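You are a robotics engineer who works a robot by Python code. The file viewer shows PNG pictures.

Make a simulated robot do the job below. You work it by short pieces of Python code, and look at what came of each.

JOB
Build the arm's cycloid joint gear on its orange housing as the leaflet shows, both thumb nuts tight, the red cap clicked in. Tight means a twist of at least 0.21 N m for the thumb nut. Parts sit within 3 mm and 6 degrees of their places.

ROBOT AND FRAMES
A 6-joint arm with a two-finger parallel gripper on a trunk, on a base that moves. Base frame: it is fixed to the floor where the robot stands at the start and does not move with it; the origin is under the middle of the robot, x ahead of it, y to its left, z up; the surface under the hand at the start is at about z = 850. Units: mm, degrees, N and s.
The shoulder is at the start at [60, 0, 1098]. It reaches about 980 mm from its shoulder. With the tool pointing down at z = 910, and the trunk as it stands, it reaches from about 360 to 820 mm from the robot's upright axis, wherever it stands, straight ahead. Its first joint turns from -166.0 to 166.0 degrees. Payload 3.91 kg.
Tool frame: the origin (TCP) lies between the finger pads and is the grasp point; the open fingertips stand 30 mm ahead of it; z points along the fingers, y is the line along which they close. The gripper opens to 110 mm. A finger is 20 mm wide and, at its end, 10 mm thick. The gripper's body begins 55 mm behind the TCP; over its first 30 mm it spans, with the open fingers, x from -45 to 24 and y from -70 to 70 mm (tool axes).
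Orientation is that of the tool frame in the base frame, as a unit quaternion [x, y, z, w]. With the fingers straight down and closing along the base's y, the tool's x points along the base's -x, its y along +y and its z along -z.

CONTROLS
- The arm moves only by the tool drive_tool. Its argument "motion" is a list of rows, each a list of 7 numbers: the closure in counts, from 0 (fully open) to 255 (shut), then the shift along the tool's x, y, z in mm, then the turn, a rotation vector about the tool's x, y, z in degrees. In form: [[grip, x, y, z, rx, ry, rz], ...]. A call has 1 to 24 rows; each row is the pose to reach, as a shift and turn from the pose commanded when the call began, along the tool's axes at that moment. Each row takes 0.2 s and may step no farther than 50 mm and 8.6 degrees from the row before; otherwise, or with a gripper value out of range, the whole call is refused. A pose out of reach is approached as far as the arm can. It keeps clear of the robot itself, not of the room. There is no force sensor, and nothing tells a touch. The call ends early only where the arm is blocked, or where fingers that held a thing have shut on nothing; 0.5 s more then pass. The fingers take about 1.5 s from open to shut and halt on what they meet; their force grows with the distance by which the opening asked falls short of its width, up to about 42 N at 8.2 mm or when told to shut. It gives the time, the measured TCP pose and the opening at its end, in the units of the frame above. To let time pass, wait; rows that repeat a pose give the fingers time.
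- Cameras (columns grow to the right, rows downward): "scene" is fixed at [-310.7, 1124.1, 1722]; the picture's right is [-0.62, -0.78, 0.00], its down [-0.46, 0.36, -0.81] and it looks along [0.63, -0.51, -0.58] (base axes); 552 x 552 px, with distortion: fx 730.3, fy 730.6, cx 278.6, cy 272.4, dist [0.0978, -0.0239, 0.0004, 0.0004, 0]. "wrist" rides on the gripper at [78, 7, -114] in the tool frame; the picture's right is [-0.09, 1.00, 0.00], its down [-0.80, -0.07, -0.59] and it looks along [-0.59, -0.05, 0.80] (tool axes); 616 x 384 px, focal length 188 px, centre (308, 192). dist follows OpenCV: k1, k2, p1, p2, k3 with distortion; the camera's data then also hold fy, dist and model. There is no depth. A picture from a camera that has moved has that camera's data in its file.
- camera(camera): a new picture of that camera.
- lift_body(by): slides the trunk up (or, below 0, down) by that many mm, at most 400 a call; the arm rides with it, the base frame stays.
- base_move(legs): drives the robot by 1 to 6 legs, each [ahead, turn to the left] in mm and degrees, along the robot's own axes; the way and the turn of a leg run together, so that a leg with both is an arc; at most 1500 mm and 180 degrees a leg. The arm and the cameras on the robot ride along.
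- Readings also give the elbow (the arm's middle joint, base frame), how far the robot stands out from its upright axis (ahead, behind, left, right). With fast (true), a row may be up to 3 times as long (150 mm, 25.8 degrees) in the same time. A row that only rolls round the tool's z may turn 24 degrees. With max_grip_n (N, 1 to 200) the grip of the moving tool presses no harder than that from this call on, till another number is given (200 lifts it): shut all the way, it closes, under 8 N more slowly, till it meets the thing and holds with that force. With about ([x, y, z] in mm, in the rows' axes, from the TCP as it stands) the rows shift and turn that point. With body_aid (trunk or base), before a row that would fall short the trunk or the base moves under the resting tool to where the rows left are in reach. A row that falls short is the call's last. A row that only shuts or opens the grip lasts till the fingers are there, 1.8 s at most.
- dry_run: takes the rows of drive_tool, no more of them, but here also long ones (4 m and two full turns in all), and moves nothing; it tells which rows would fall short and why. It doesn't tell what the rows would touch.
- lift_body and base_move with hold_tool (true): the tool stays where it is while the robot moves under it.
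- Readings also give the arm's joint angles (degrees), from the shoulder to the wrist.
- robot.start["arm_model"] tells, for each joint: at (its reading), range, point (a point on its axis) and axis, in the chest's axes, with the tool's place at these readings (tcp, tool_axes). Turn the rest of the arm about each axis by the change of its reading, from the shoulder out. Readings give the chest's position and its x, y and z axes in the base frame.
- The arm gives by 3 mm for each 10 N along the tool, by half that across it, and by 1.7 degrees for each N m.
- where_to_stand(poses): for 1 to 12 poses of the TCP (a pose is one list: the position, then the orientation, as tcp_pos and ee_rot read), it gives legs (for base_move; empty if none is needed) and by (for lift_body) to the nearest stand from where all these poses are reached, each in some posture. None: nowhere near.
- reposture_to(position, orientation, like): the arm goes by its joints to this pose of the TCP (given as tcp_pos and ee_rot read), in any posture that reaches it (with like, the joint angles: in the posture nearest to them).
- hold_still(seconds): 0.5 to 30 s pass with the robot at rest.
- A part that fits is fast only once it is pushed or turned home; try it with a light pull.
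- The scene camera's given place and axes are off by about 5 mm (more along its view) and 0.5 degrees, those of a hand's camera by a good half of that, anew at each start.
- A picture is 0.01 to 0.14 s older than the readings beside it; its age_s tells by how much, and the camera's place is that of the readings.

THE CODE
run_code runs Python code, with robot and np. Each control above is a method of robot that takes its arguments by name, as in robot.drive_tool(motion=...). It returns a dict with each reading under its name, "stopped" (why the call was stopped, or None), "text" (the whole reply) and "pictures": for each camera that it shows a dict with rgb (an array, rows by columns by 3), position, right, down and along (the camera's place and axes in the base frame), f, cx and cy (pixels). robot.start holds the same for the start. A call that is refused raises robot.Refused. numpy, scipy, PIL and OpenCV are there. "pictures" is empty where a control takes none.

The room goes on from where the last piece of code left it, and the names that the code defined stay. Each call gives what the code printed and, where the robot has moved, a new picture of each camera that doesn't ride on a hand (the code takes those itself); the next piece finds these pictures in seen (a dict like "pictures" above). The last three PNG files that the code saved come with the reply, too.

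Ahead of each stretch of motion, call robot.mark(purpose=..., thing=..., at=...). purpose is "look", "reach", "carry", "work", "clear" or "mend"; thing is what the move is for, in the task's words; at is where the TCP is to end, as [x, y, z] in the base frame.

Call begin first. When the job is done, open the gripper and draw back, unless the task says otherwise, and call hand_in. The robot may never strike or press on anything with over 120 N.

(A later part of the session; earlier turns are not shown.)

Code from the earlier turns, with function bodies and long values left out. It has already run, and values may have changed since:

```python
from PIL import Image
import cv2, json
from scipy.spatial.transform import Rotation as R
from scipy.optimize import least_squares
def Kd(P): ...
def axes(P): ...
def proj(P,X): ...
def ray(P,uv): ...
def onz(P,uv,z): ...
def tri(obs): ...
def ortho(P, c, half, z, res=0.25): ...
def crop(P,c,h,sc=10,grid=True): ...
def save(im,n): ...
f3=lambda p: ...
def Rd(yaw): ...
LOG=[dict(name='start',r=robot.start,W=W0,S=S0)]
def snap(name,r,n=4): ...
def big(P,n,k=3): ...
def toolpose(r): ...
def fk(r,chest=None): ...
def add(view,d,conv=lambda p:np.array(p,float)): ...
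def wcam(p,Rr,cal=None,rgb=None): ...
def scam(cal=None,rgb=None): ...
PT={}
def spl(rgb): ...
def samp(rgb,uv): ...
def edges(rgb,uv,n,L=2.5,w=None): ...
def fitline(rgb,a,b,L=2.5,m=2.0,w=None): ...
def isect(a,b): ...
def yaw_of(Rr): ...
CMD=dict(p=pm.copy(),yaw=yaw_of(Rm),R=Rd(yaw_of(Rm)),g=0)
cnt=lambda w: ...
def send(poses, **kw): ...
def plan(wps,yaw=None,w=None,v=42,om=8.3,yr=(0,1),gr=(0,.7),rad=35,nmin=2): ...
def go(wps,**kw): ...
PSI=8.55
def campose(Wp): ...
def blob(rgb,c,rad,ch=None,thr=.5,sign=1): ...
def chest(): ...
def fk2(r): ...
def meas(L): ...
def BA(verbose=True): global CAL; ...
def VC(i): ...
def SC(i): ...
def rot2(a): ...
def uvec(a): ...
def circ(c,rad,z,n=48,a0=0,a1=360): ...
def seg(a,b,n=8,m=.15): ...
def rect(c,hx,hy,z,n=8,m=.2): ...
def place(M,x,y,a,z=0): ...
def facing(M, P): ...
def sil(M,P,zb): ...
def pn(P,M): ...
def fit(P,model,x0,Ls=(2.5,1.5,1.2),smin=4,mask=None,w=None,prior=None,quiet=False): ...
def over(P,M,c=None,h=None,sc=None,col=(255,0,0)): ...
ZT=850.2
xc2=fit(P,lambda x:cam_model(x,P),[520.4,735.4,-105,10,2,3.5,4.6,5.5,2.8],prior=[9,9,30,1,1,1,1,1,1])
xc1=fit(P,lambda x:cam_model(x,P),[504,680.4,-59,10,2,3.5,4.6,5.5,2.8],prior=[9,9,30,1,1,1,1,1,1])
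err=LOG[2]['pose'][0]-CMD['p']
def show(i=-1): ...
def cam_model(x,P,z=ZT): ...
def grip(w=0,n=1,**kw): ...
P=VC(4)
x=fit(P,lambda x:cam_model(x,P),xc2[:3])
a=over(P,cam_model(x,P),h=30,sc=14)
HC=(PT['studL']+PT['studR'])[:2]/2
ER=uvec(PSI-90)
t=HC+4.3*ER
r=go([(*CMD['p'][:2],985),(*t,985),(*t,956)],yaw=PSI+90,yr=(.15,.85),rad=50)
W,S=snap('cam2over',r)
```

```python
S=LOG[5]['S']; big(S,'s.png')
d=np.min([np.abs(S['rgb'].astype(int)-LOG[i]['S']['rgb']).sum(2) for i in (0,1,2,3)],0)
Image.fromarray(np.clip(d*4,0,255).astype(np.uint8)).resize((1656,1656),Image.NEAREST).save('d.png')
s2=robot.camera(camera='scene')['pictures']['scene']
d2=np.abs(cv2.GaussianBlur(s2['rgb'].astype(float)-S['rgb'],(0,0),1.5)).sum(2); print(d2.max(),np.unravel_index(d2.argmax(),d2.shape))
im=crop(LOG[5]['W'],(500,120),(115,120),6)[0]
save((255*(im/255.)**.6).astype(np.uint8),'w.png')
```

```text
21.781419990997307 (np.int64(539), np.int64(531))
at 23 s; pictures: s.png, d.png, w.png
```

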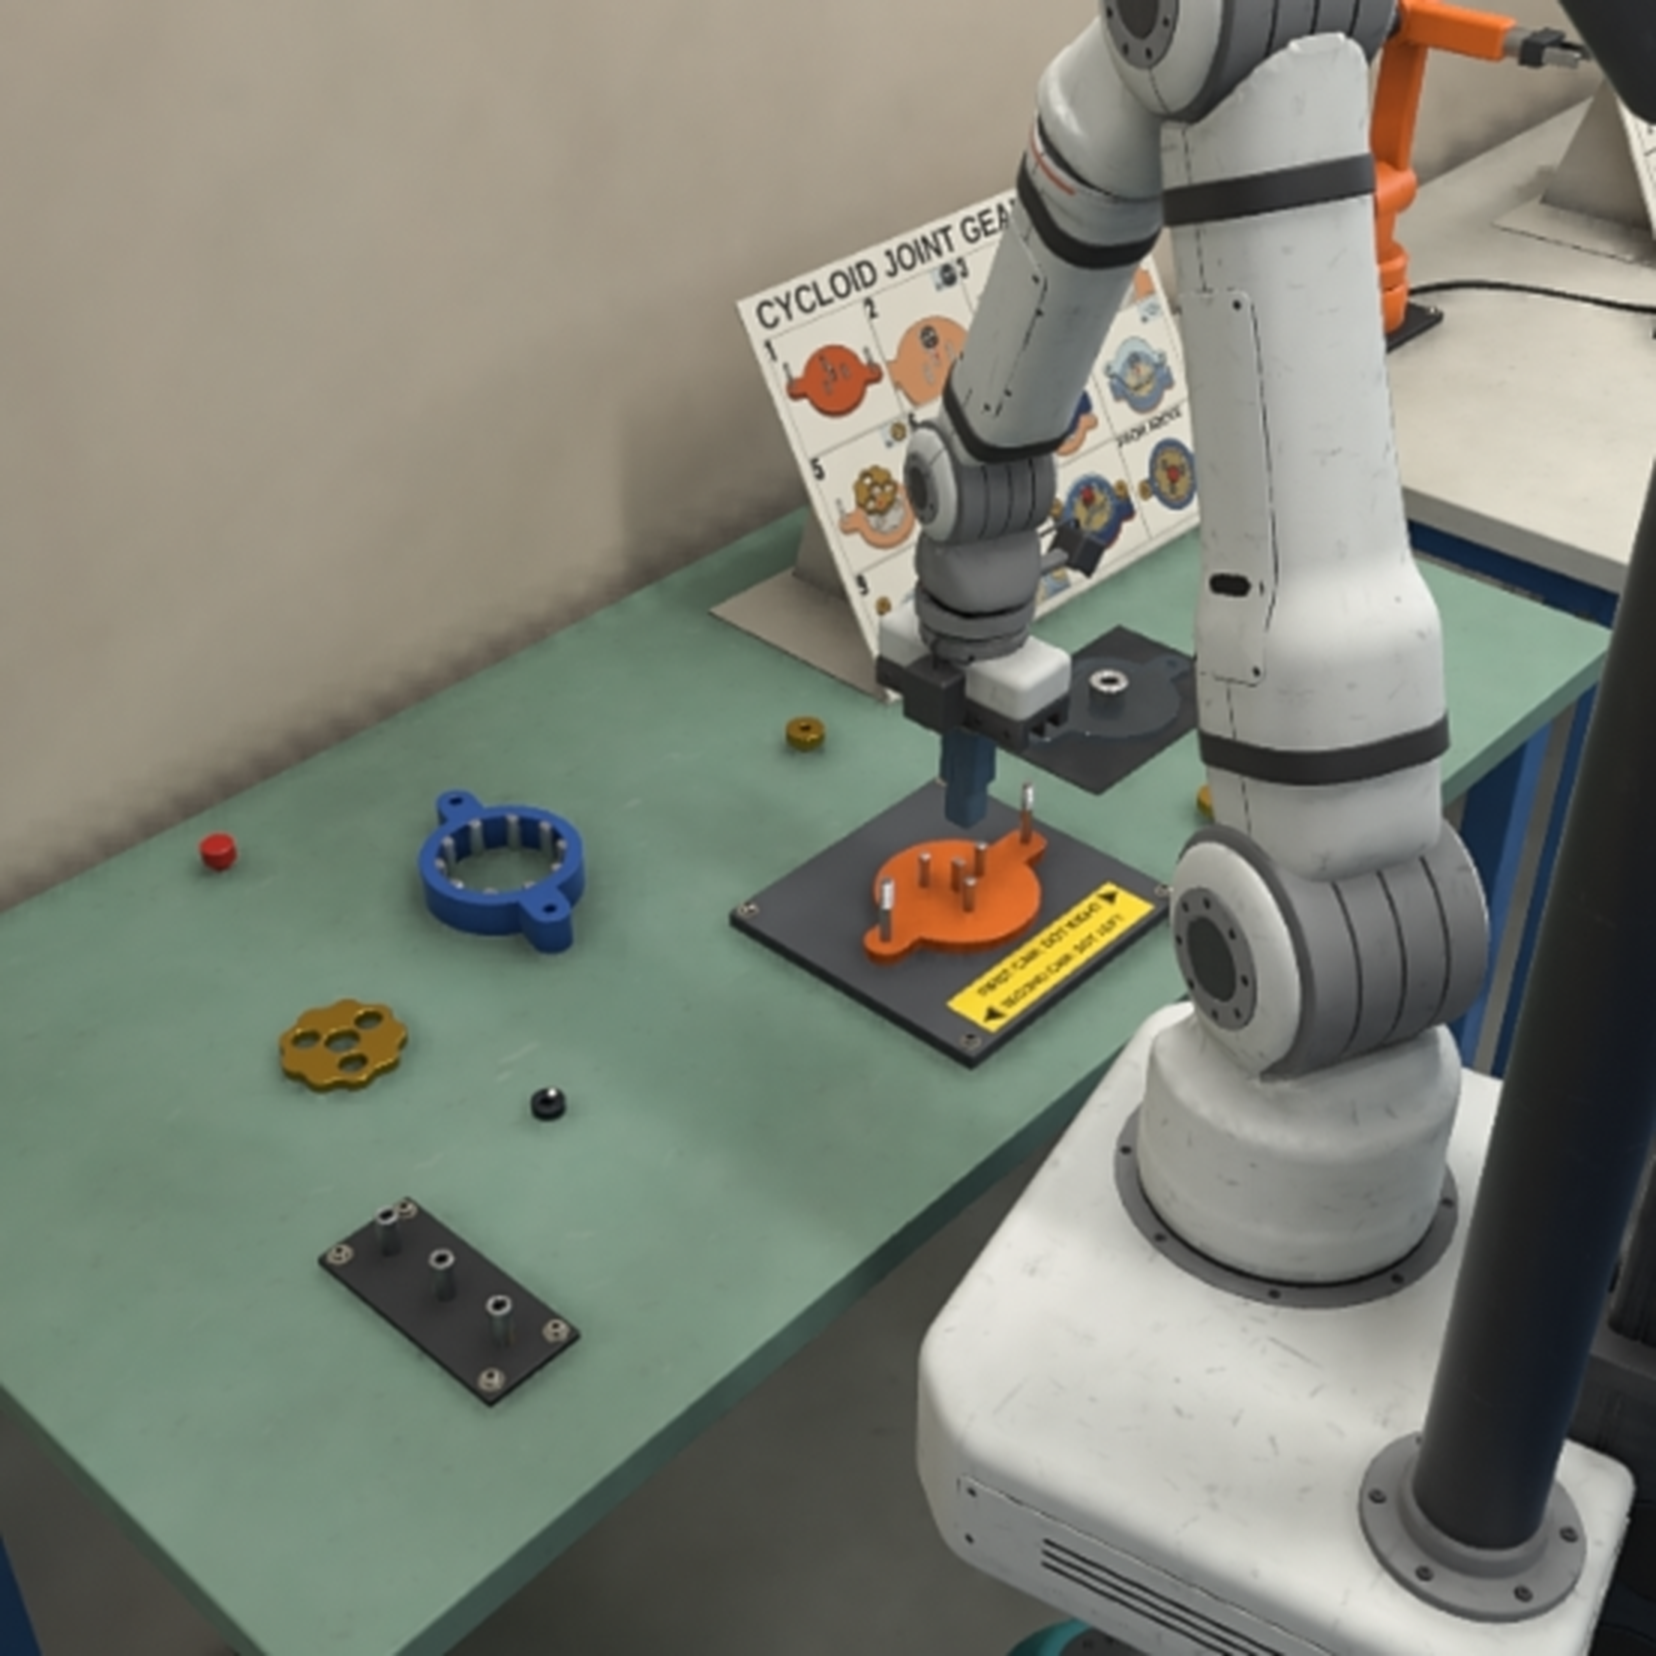

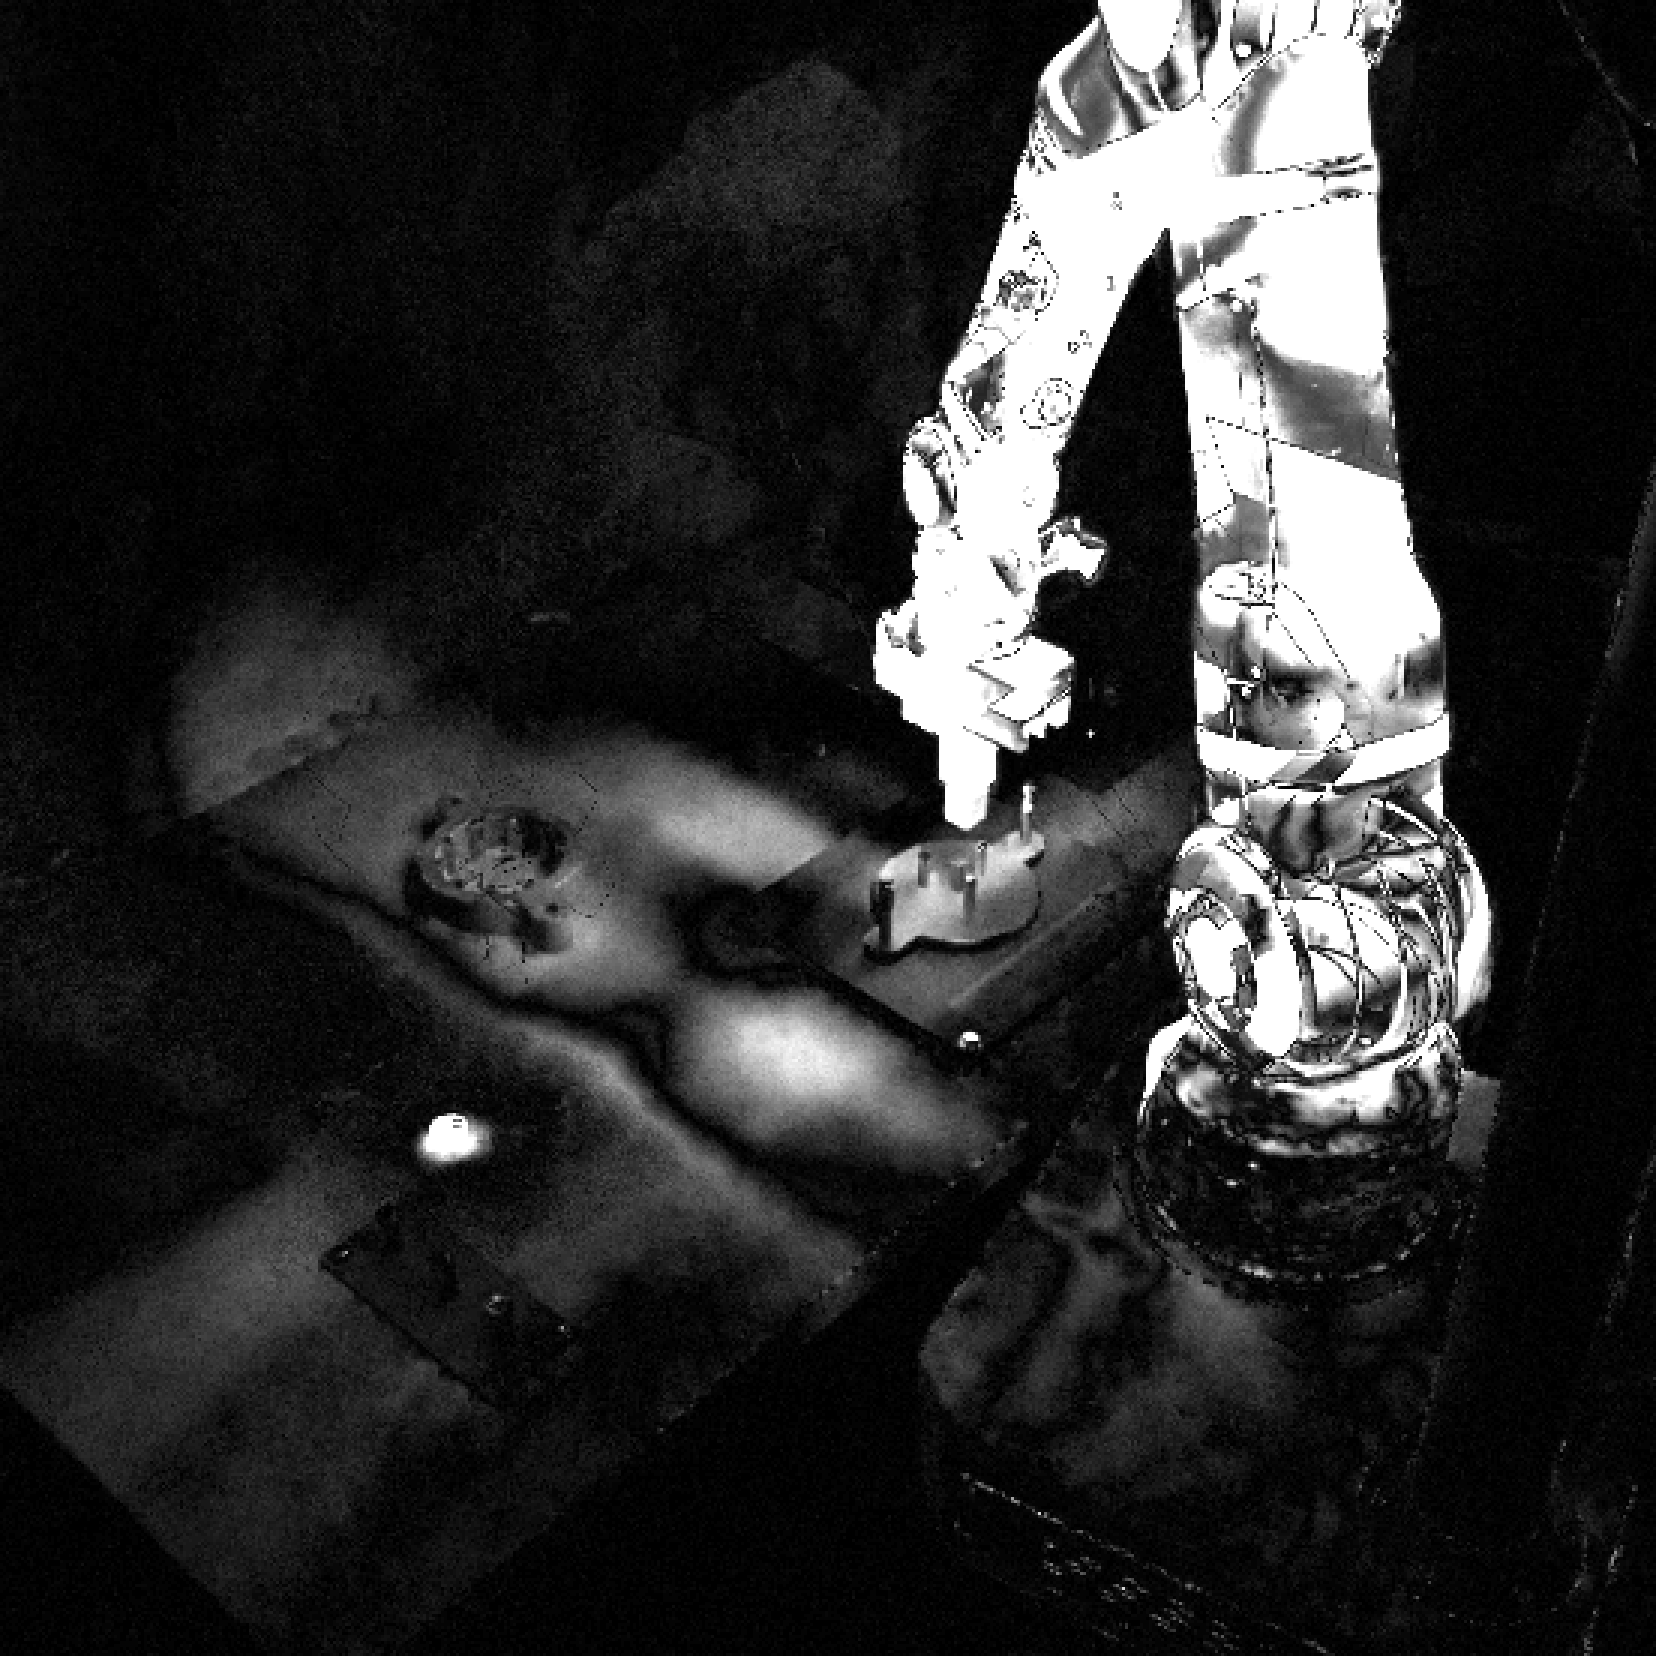

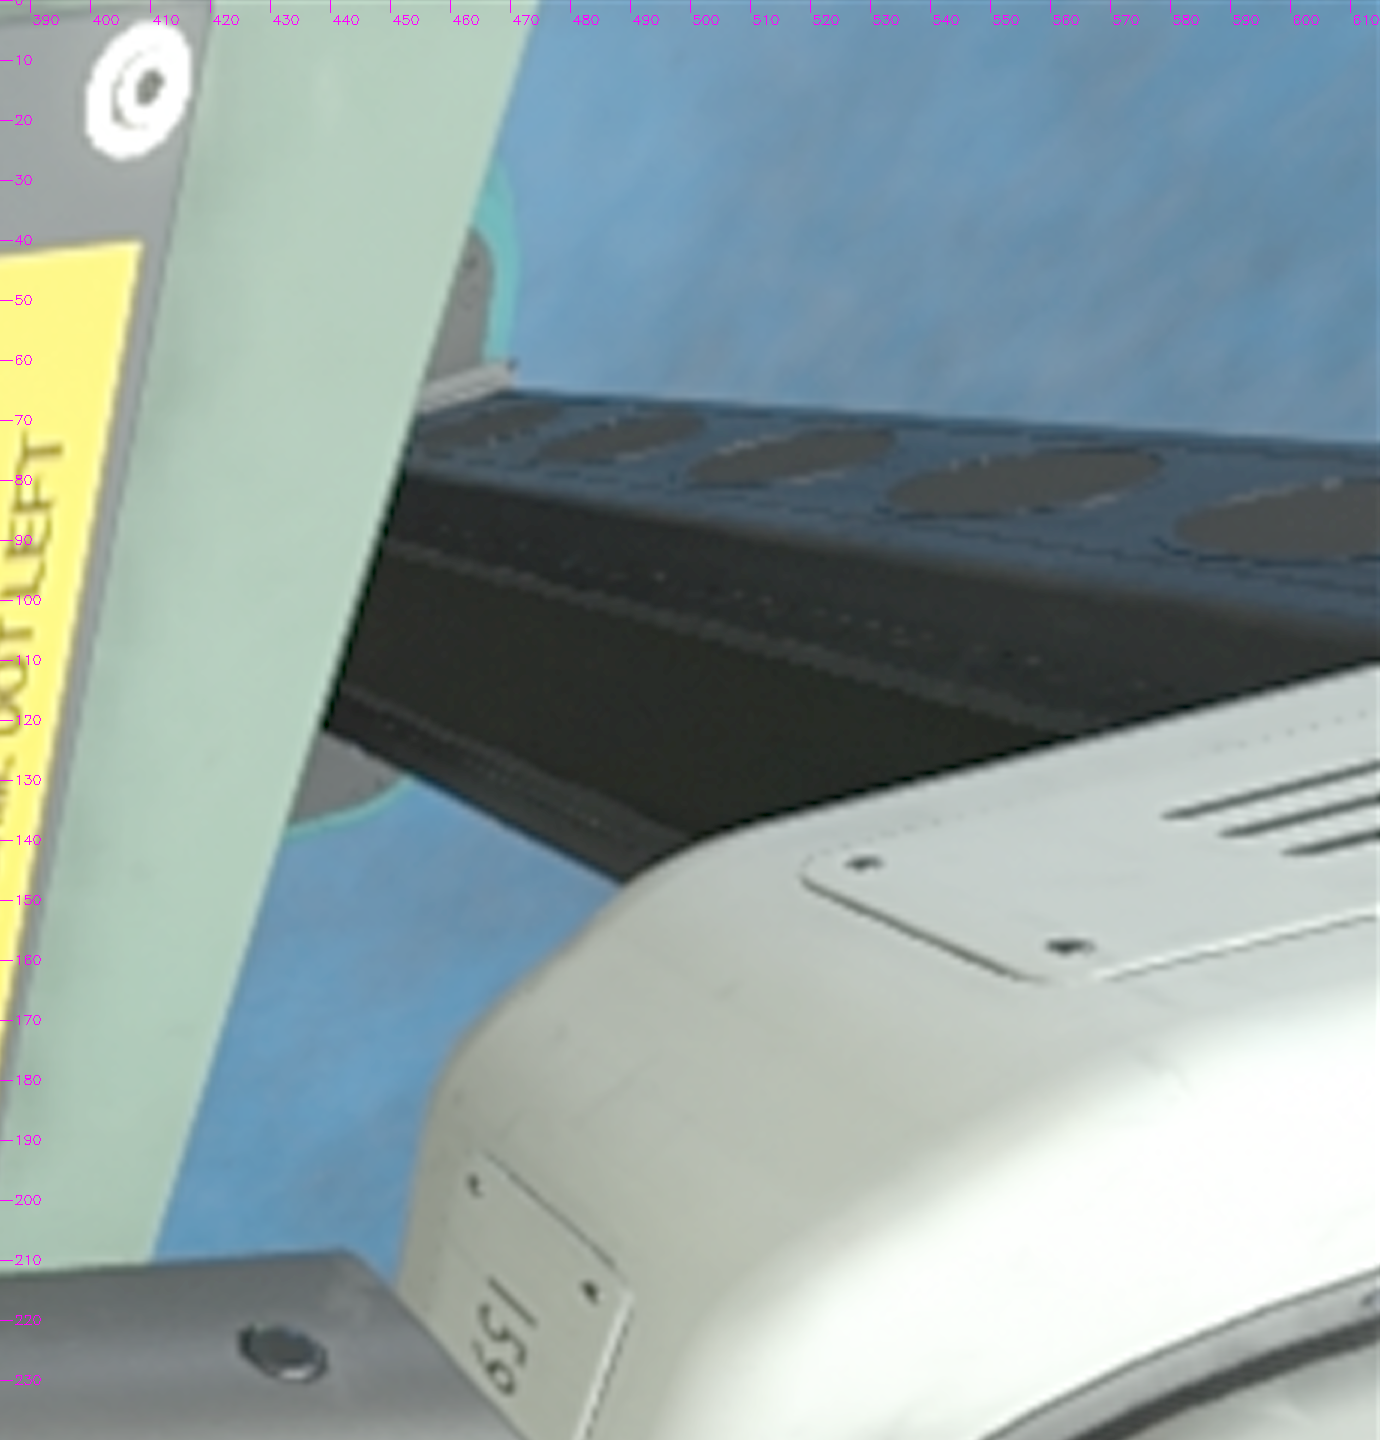

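```python
import time
for i in range(3):
    time.sleep(1); s2=robot.camera(camera='scene')['pictures']['scene']
W,S=snap('lost',r); show()
big(W,'w.png')
d=np.abs(cv2.GaussianBlur(W['rgb'].astype(float)-LOG[5]['W']['rgb'],(0,0),.7)).sum(2)
Image.fromarray(np.clip(d*6,0,255).astype(np.uint8)).resize((1848,1152),Image.NEAREST).save('d.png')
d=np.abs(cv2.GaussianBlur(S['rgb'].astype(float)-LOG[5]['S']['rgb'],(0,0),.7)).sum(2)
Image.fromarray(np.clip(d*6,0,255).astype(np.uint8)).resize((1104,1104),Image.NEAREST).save('d2.png')
```

```text
tcp [-1.9 -0.1  0.3] cam [-0.82  0.68 -0.63] fk [-1.72  0.18  1.12]
at 29 s; pictures: w.png, d.png, d2.png
```

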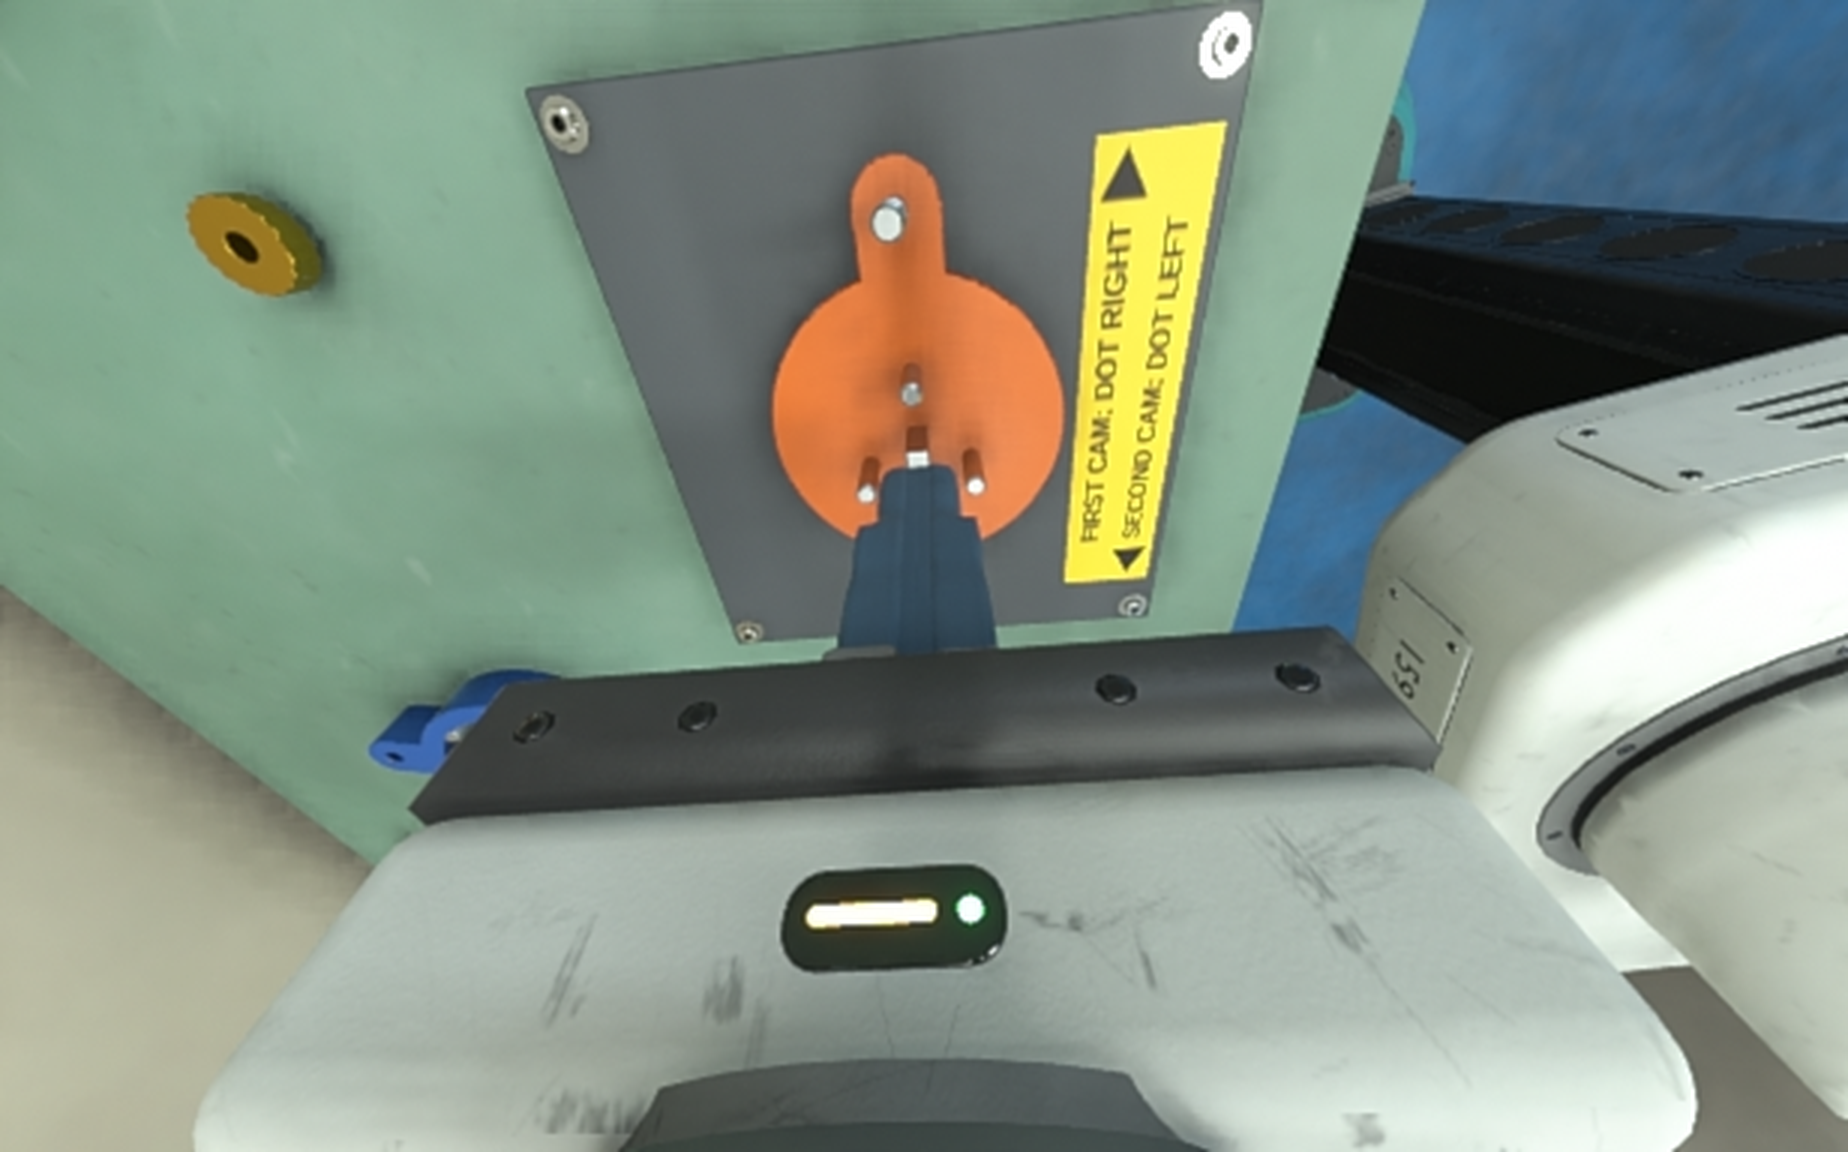

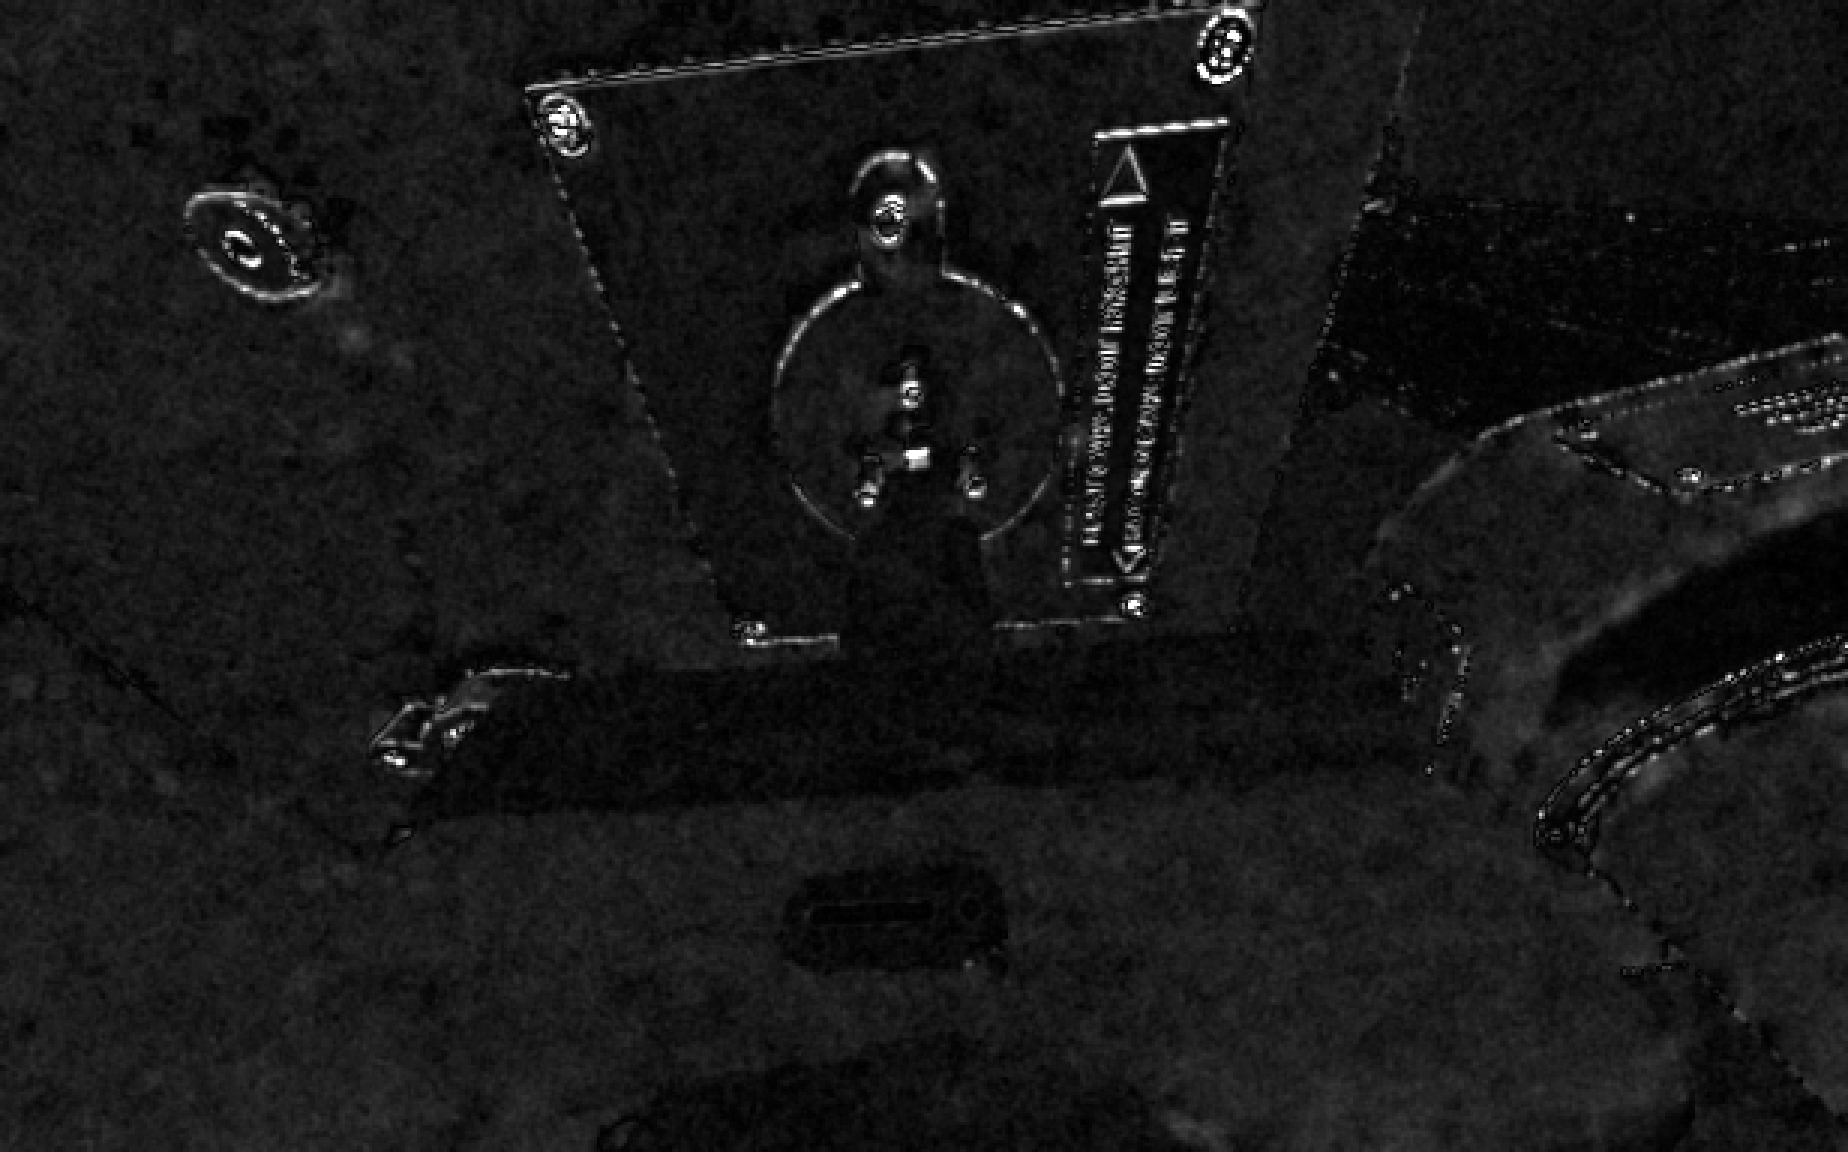

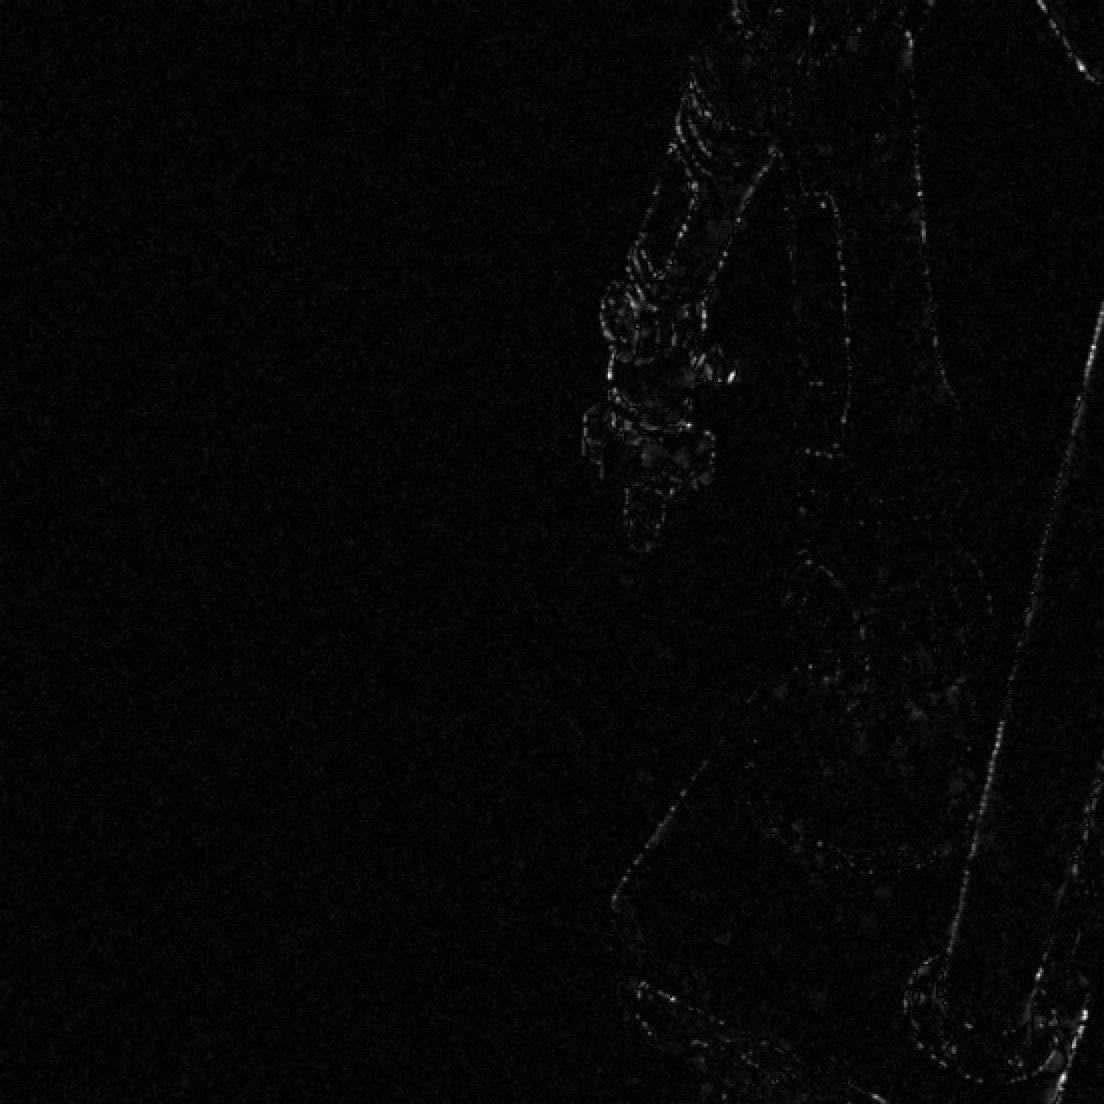

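```python
print(r['pictures'].keys())
Sx=r['pictures']['scene']
d=np.abs(cv2.GaussianBlur(Sx['rgb'].astype(float)-LOG[6]['S']['rgb'],(0,0),.7)).sum(2)
Image.fromarray(np.clip(d*6,0,255).astype(np.uint8)).resize((1104,1104),Image.NEAREST).save('d2.png')
big(Sx,'s.png')
if 'wrist' in r['pictures']: big(r['pictures']['wrist'],'w.png')
else: save(np.hstack([crop(LOG[i]['S'],(152,372),25,16)[0] for i in (3,4)]),'w.png')
```

```text
dict_keys([])
Traceback (most recent call last):
  File "code16", line 3, in <module>
    Sx=r['pictures']['scene']
       ~~~~~~~~~~~~~^^^^^^^^^
KeyError: 'scene'
at 29 s; pictures: none, as the robot has not moved
```

```python
def send(poses,**kw):
    rows=[]
    for p,y,g in poses:
        Q=y if isinstance(y,R) else Rd(y)
        rv=np.degrees((CMD['R'].inv()*Q).as_rotvec())
        rows.append([int(g)]+list(map(float,CMD['R'].inv().apply(np.array(p)-CMD['p'])))+list(map(float,rv)))
    if kw.pop('dry',False): return robot.dry_run(motion=rows)['text']
    r=robot.drive_tool(motion=rows,**kw)
    CMD.update(p=np.array(p,float),yaw=(CMD['yaw']+(yaw_of(y)-CMD['yaw']+180)%360-180) if isinstance(y,R) else y,R=Q,g=g)
    pm,Rm=toolpose(r)
    print('t',r['time'],'cmd',CMD['p'],round(CMD['yaw'],2),'err',pm-CMD['p'],'rot err',np.degrees((Rm*CMD['R'].inv()).as_rotvec()),'open',r['opening'],'J',r['joint angles'],'stopped',r['stopped'])
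    if r['stopped']: print(r['text']); resync(pm,Rm)
    return r
def resync(p,Q): CMD.update(p=np.array(p,float),R=Q,yaw=CMD['yaw']+(yaw_of(Q)-CMD['yaw']+180)%360-180)
resync(*meas(LOG[5])); print(CMD['p'],np.degrees((CMD['R']*Rd(CMD['yaw']).inv()).as_rotvec()))
robot.mark(purpose='mend',thing='fallen first cam (search)',at=[470,560,1230])
r=go([(489,379,1020),(470,560,1230)],yaw=8.5,yr=(.1,1))
W,S=snap('search1',r); show(); big(W,'w.png'); big(S,'s.png')
```

```text
[489.37 379.05 956.25] [ 0.03 -0.2   0.  ]
t 32.0 cmd [ 470.  560. 1230.] 8.5 err [0.3 0.8 0.3] rot err [-0.46 -0.03  0.1 ] open 0.0 J [4.5, -10.7, 0.0, 116.3, -0.4, 74.5, 8.1] stopped None
tcp [0.3 0.8 0.3] cam [0.03 1.25 0.08] fk [-0.41  0.15  0.62]
at 32 s; pictures: scene, w.png, s.png
```

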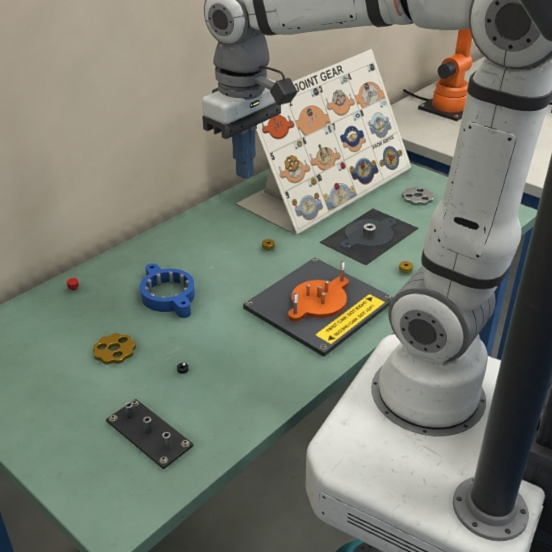

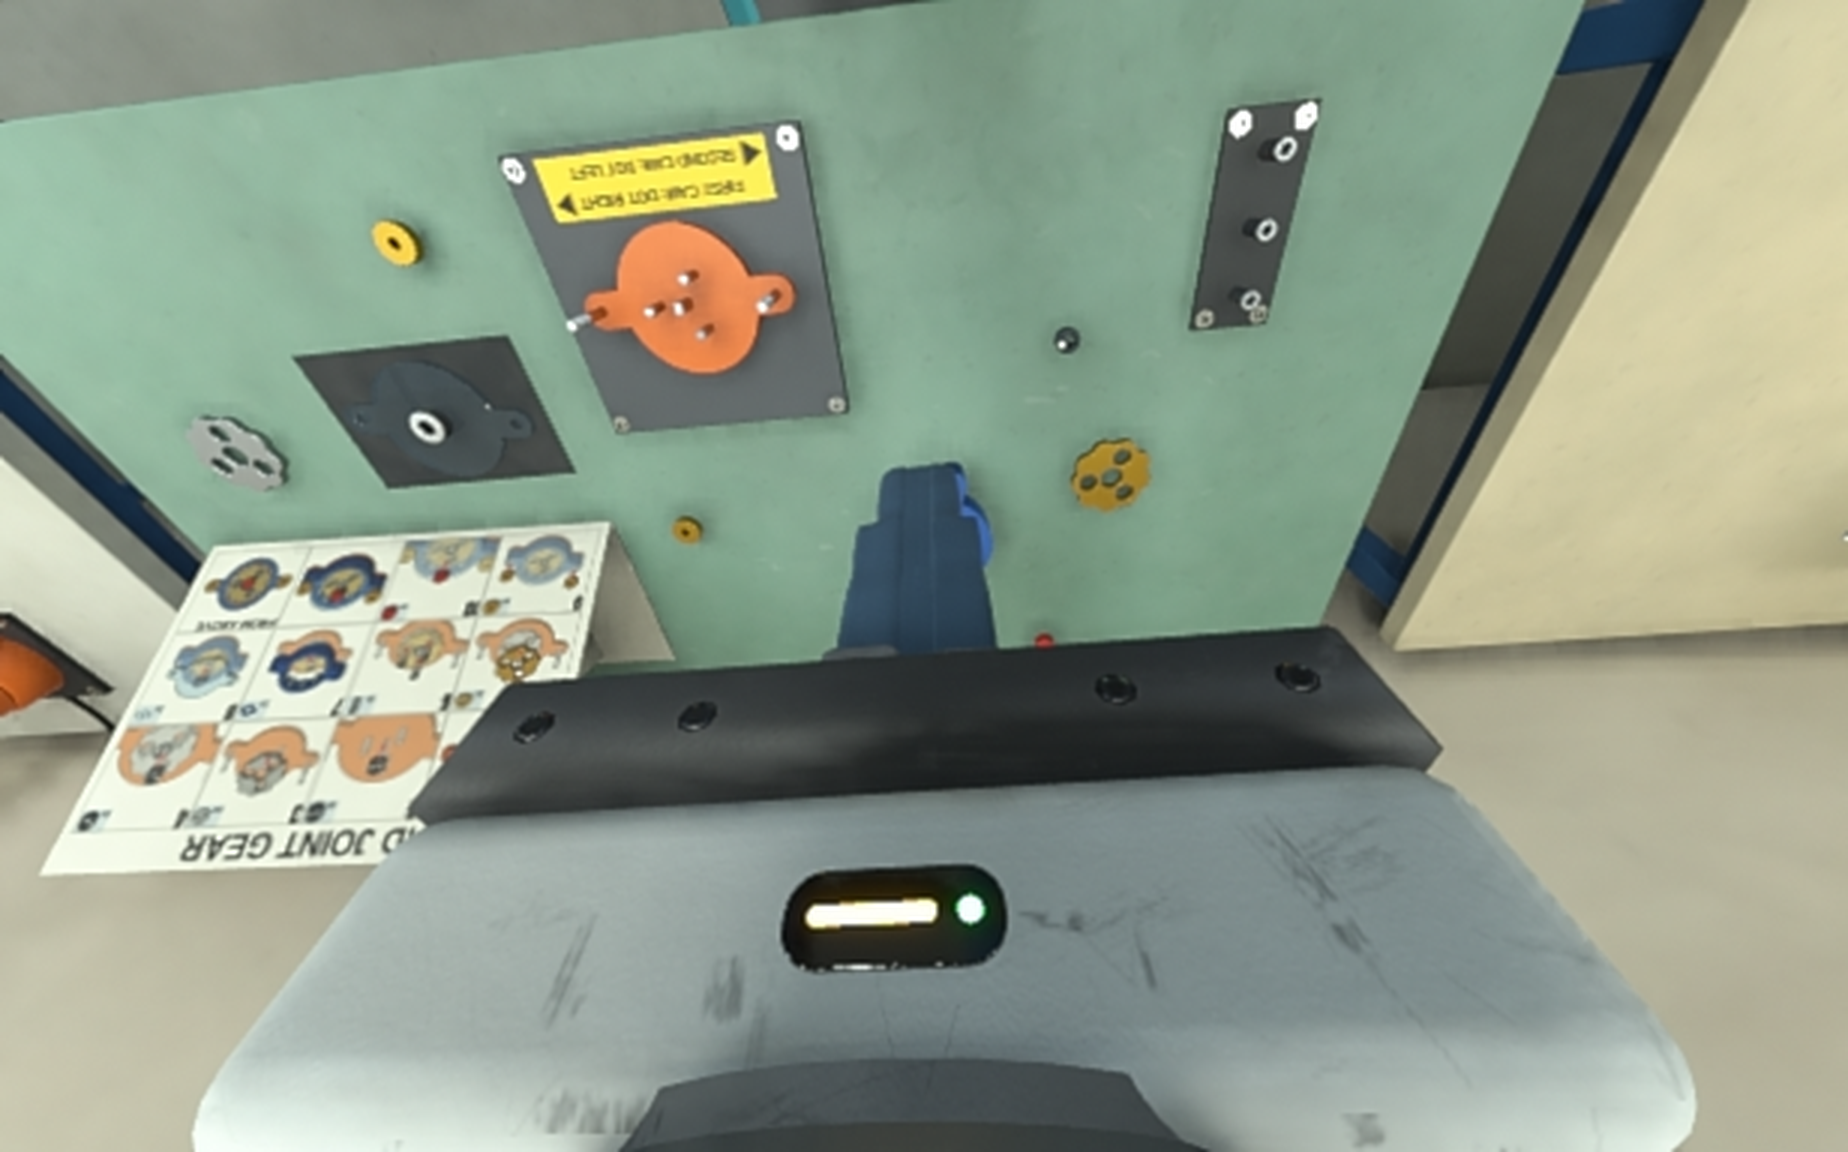

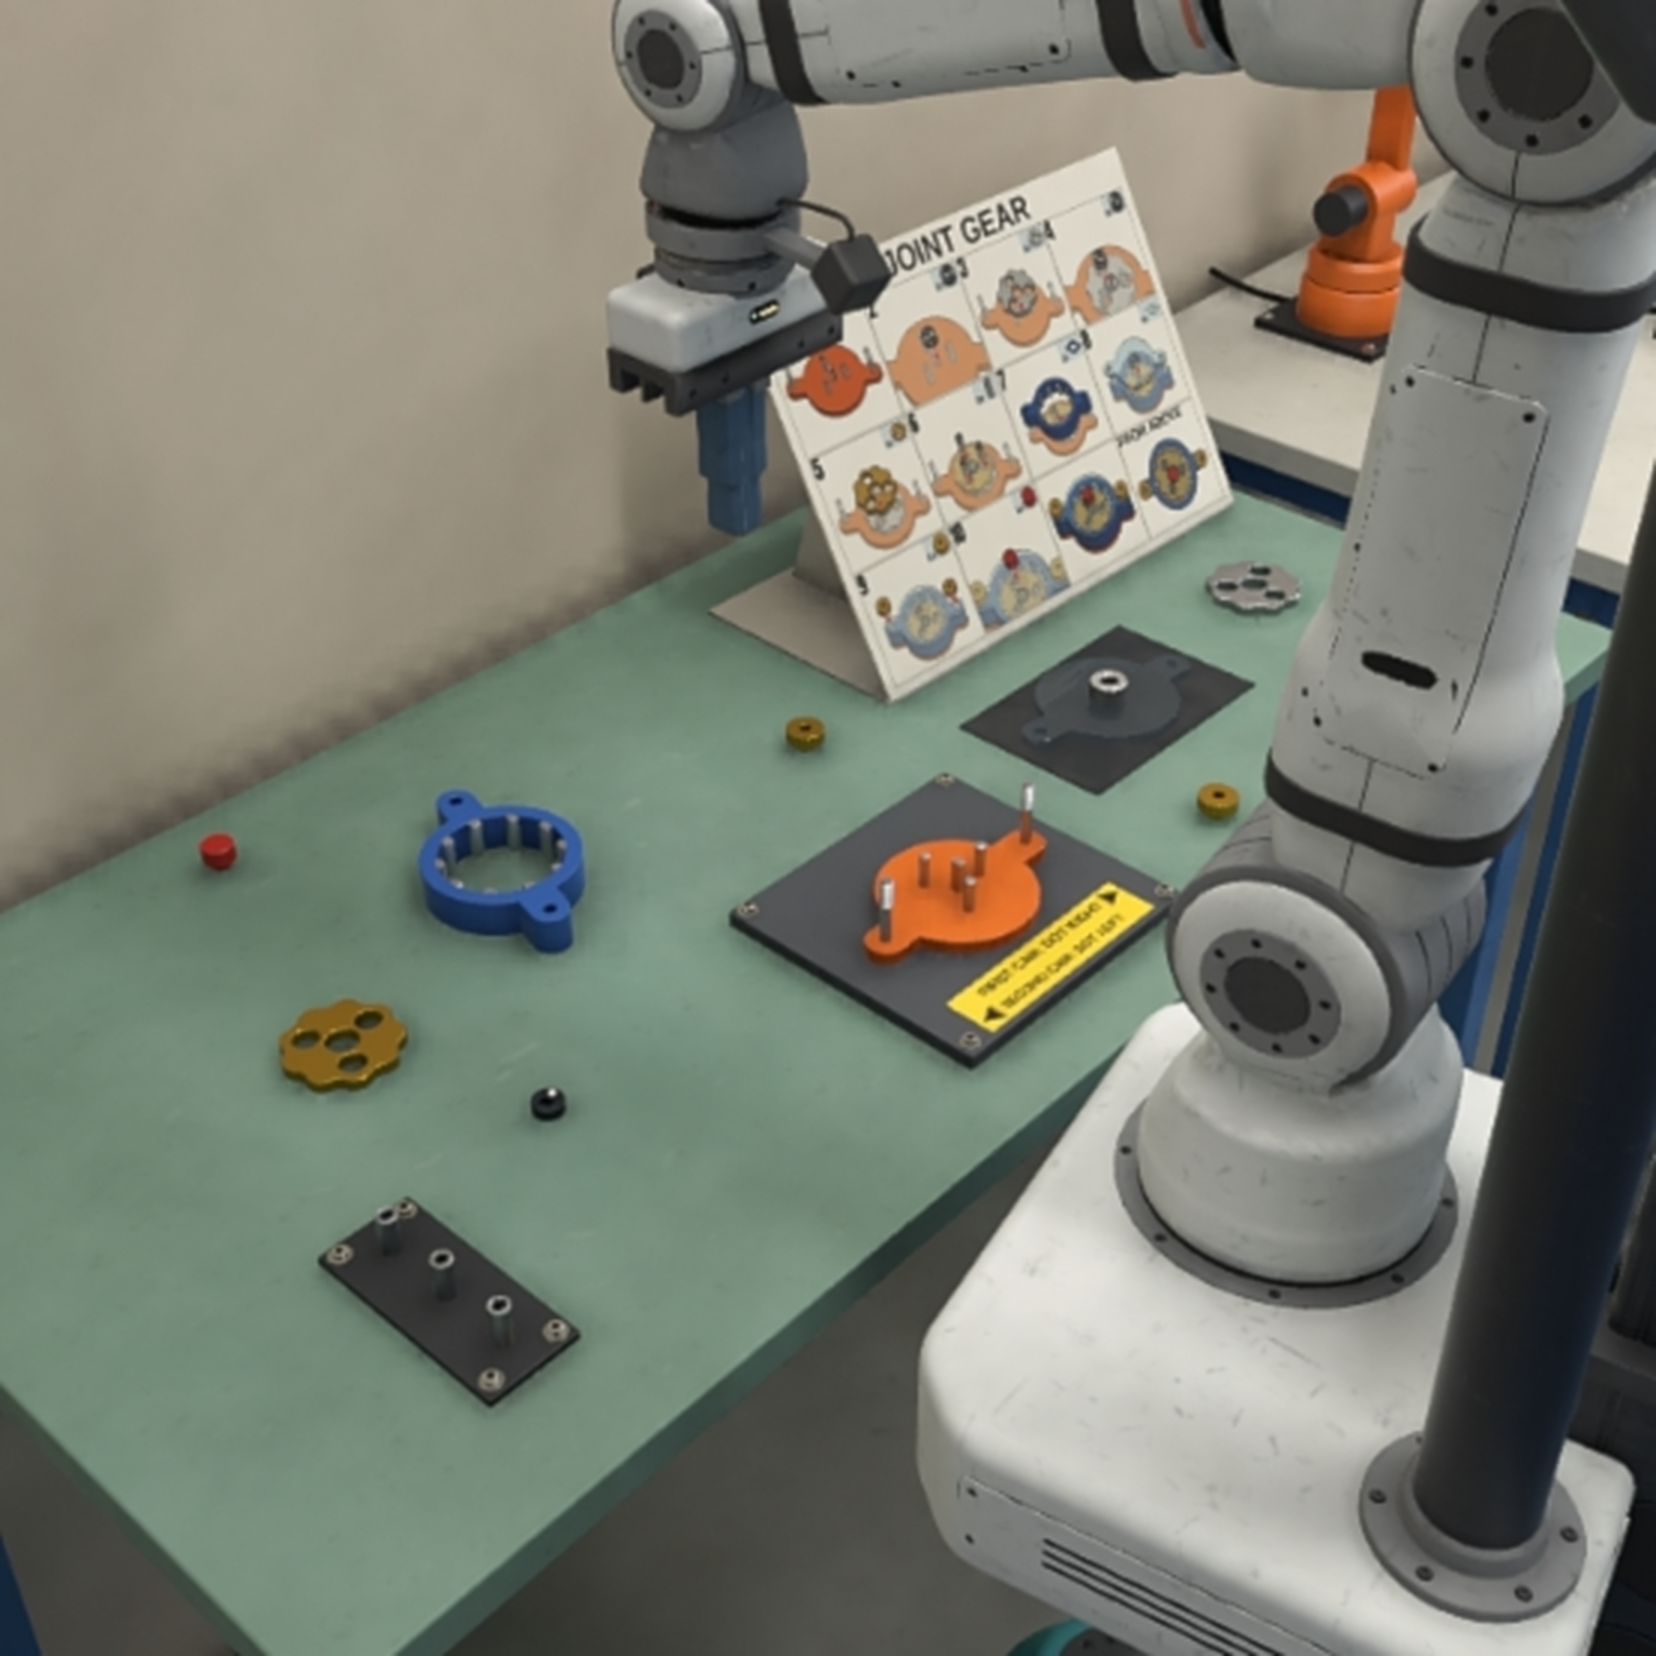

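```python
save(np.hstack([crop(LOG[i]['S'],(167,288),32,13)[0] for i in (0,7)]),'d.png')
robot.mark(purpose='mend',thing='fallen first cam (search)',at=[40,900,1100])
r=go([(330,800,1180),(40,900,1100)],yaw=8.5,rad=120)
W,S=snap('search2',r,8); show(); big(W,'w.png'); big(S,'s.png')
```

```text
t 35.8 cmd [  40.  900. 1100.] 8.5 err [0.  1.9 2.1] rot err [ 0.02 -0.23  0.1 ] open 0.0 J [-83.7, 12.1, 0.0, 111.8, -0.2, 56.2, 96.3] stopped None
tcp [0.  1.9 2.1] cam [0.71 2.75 0.81] fk [-0.15  1.64  1.83]
at 36 s; pictures: scene, d.png, w.png, s.png
```

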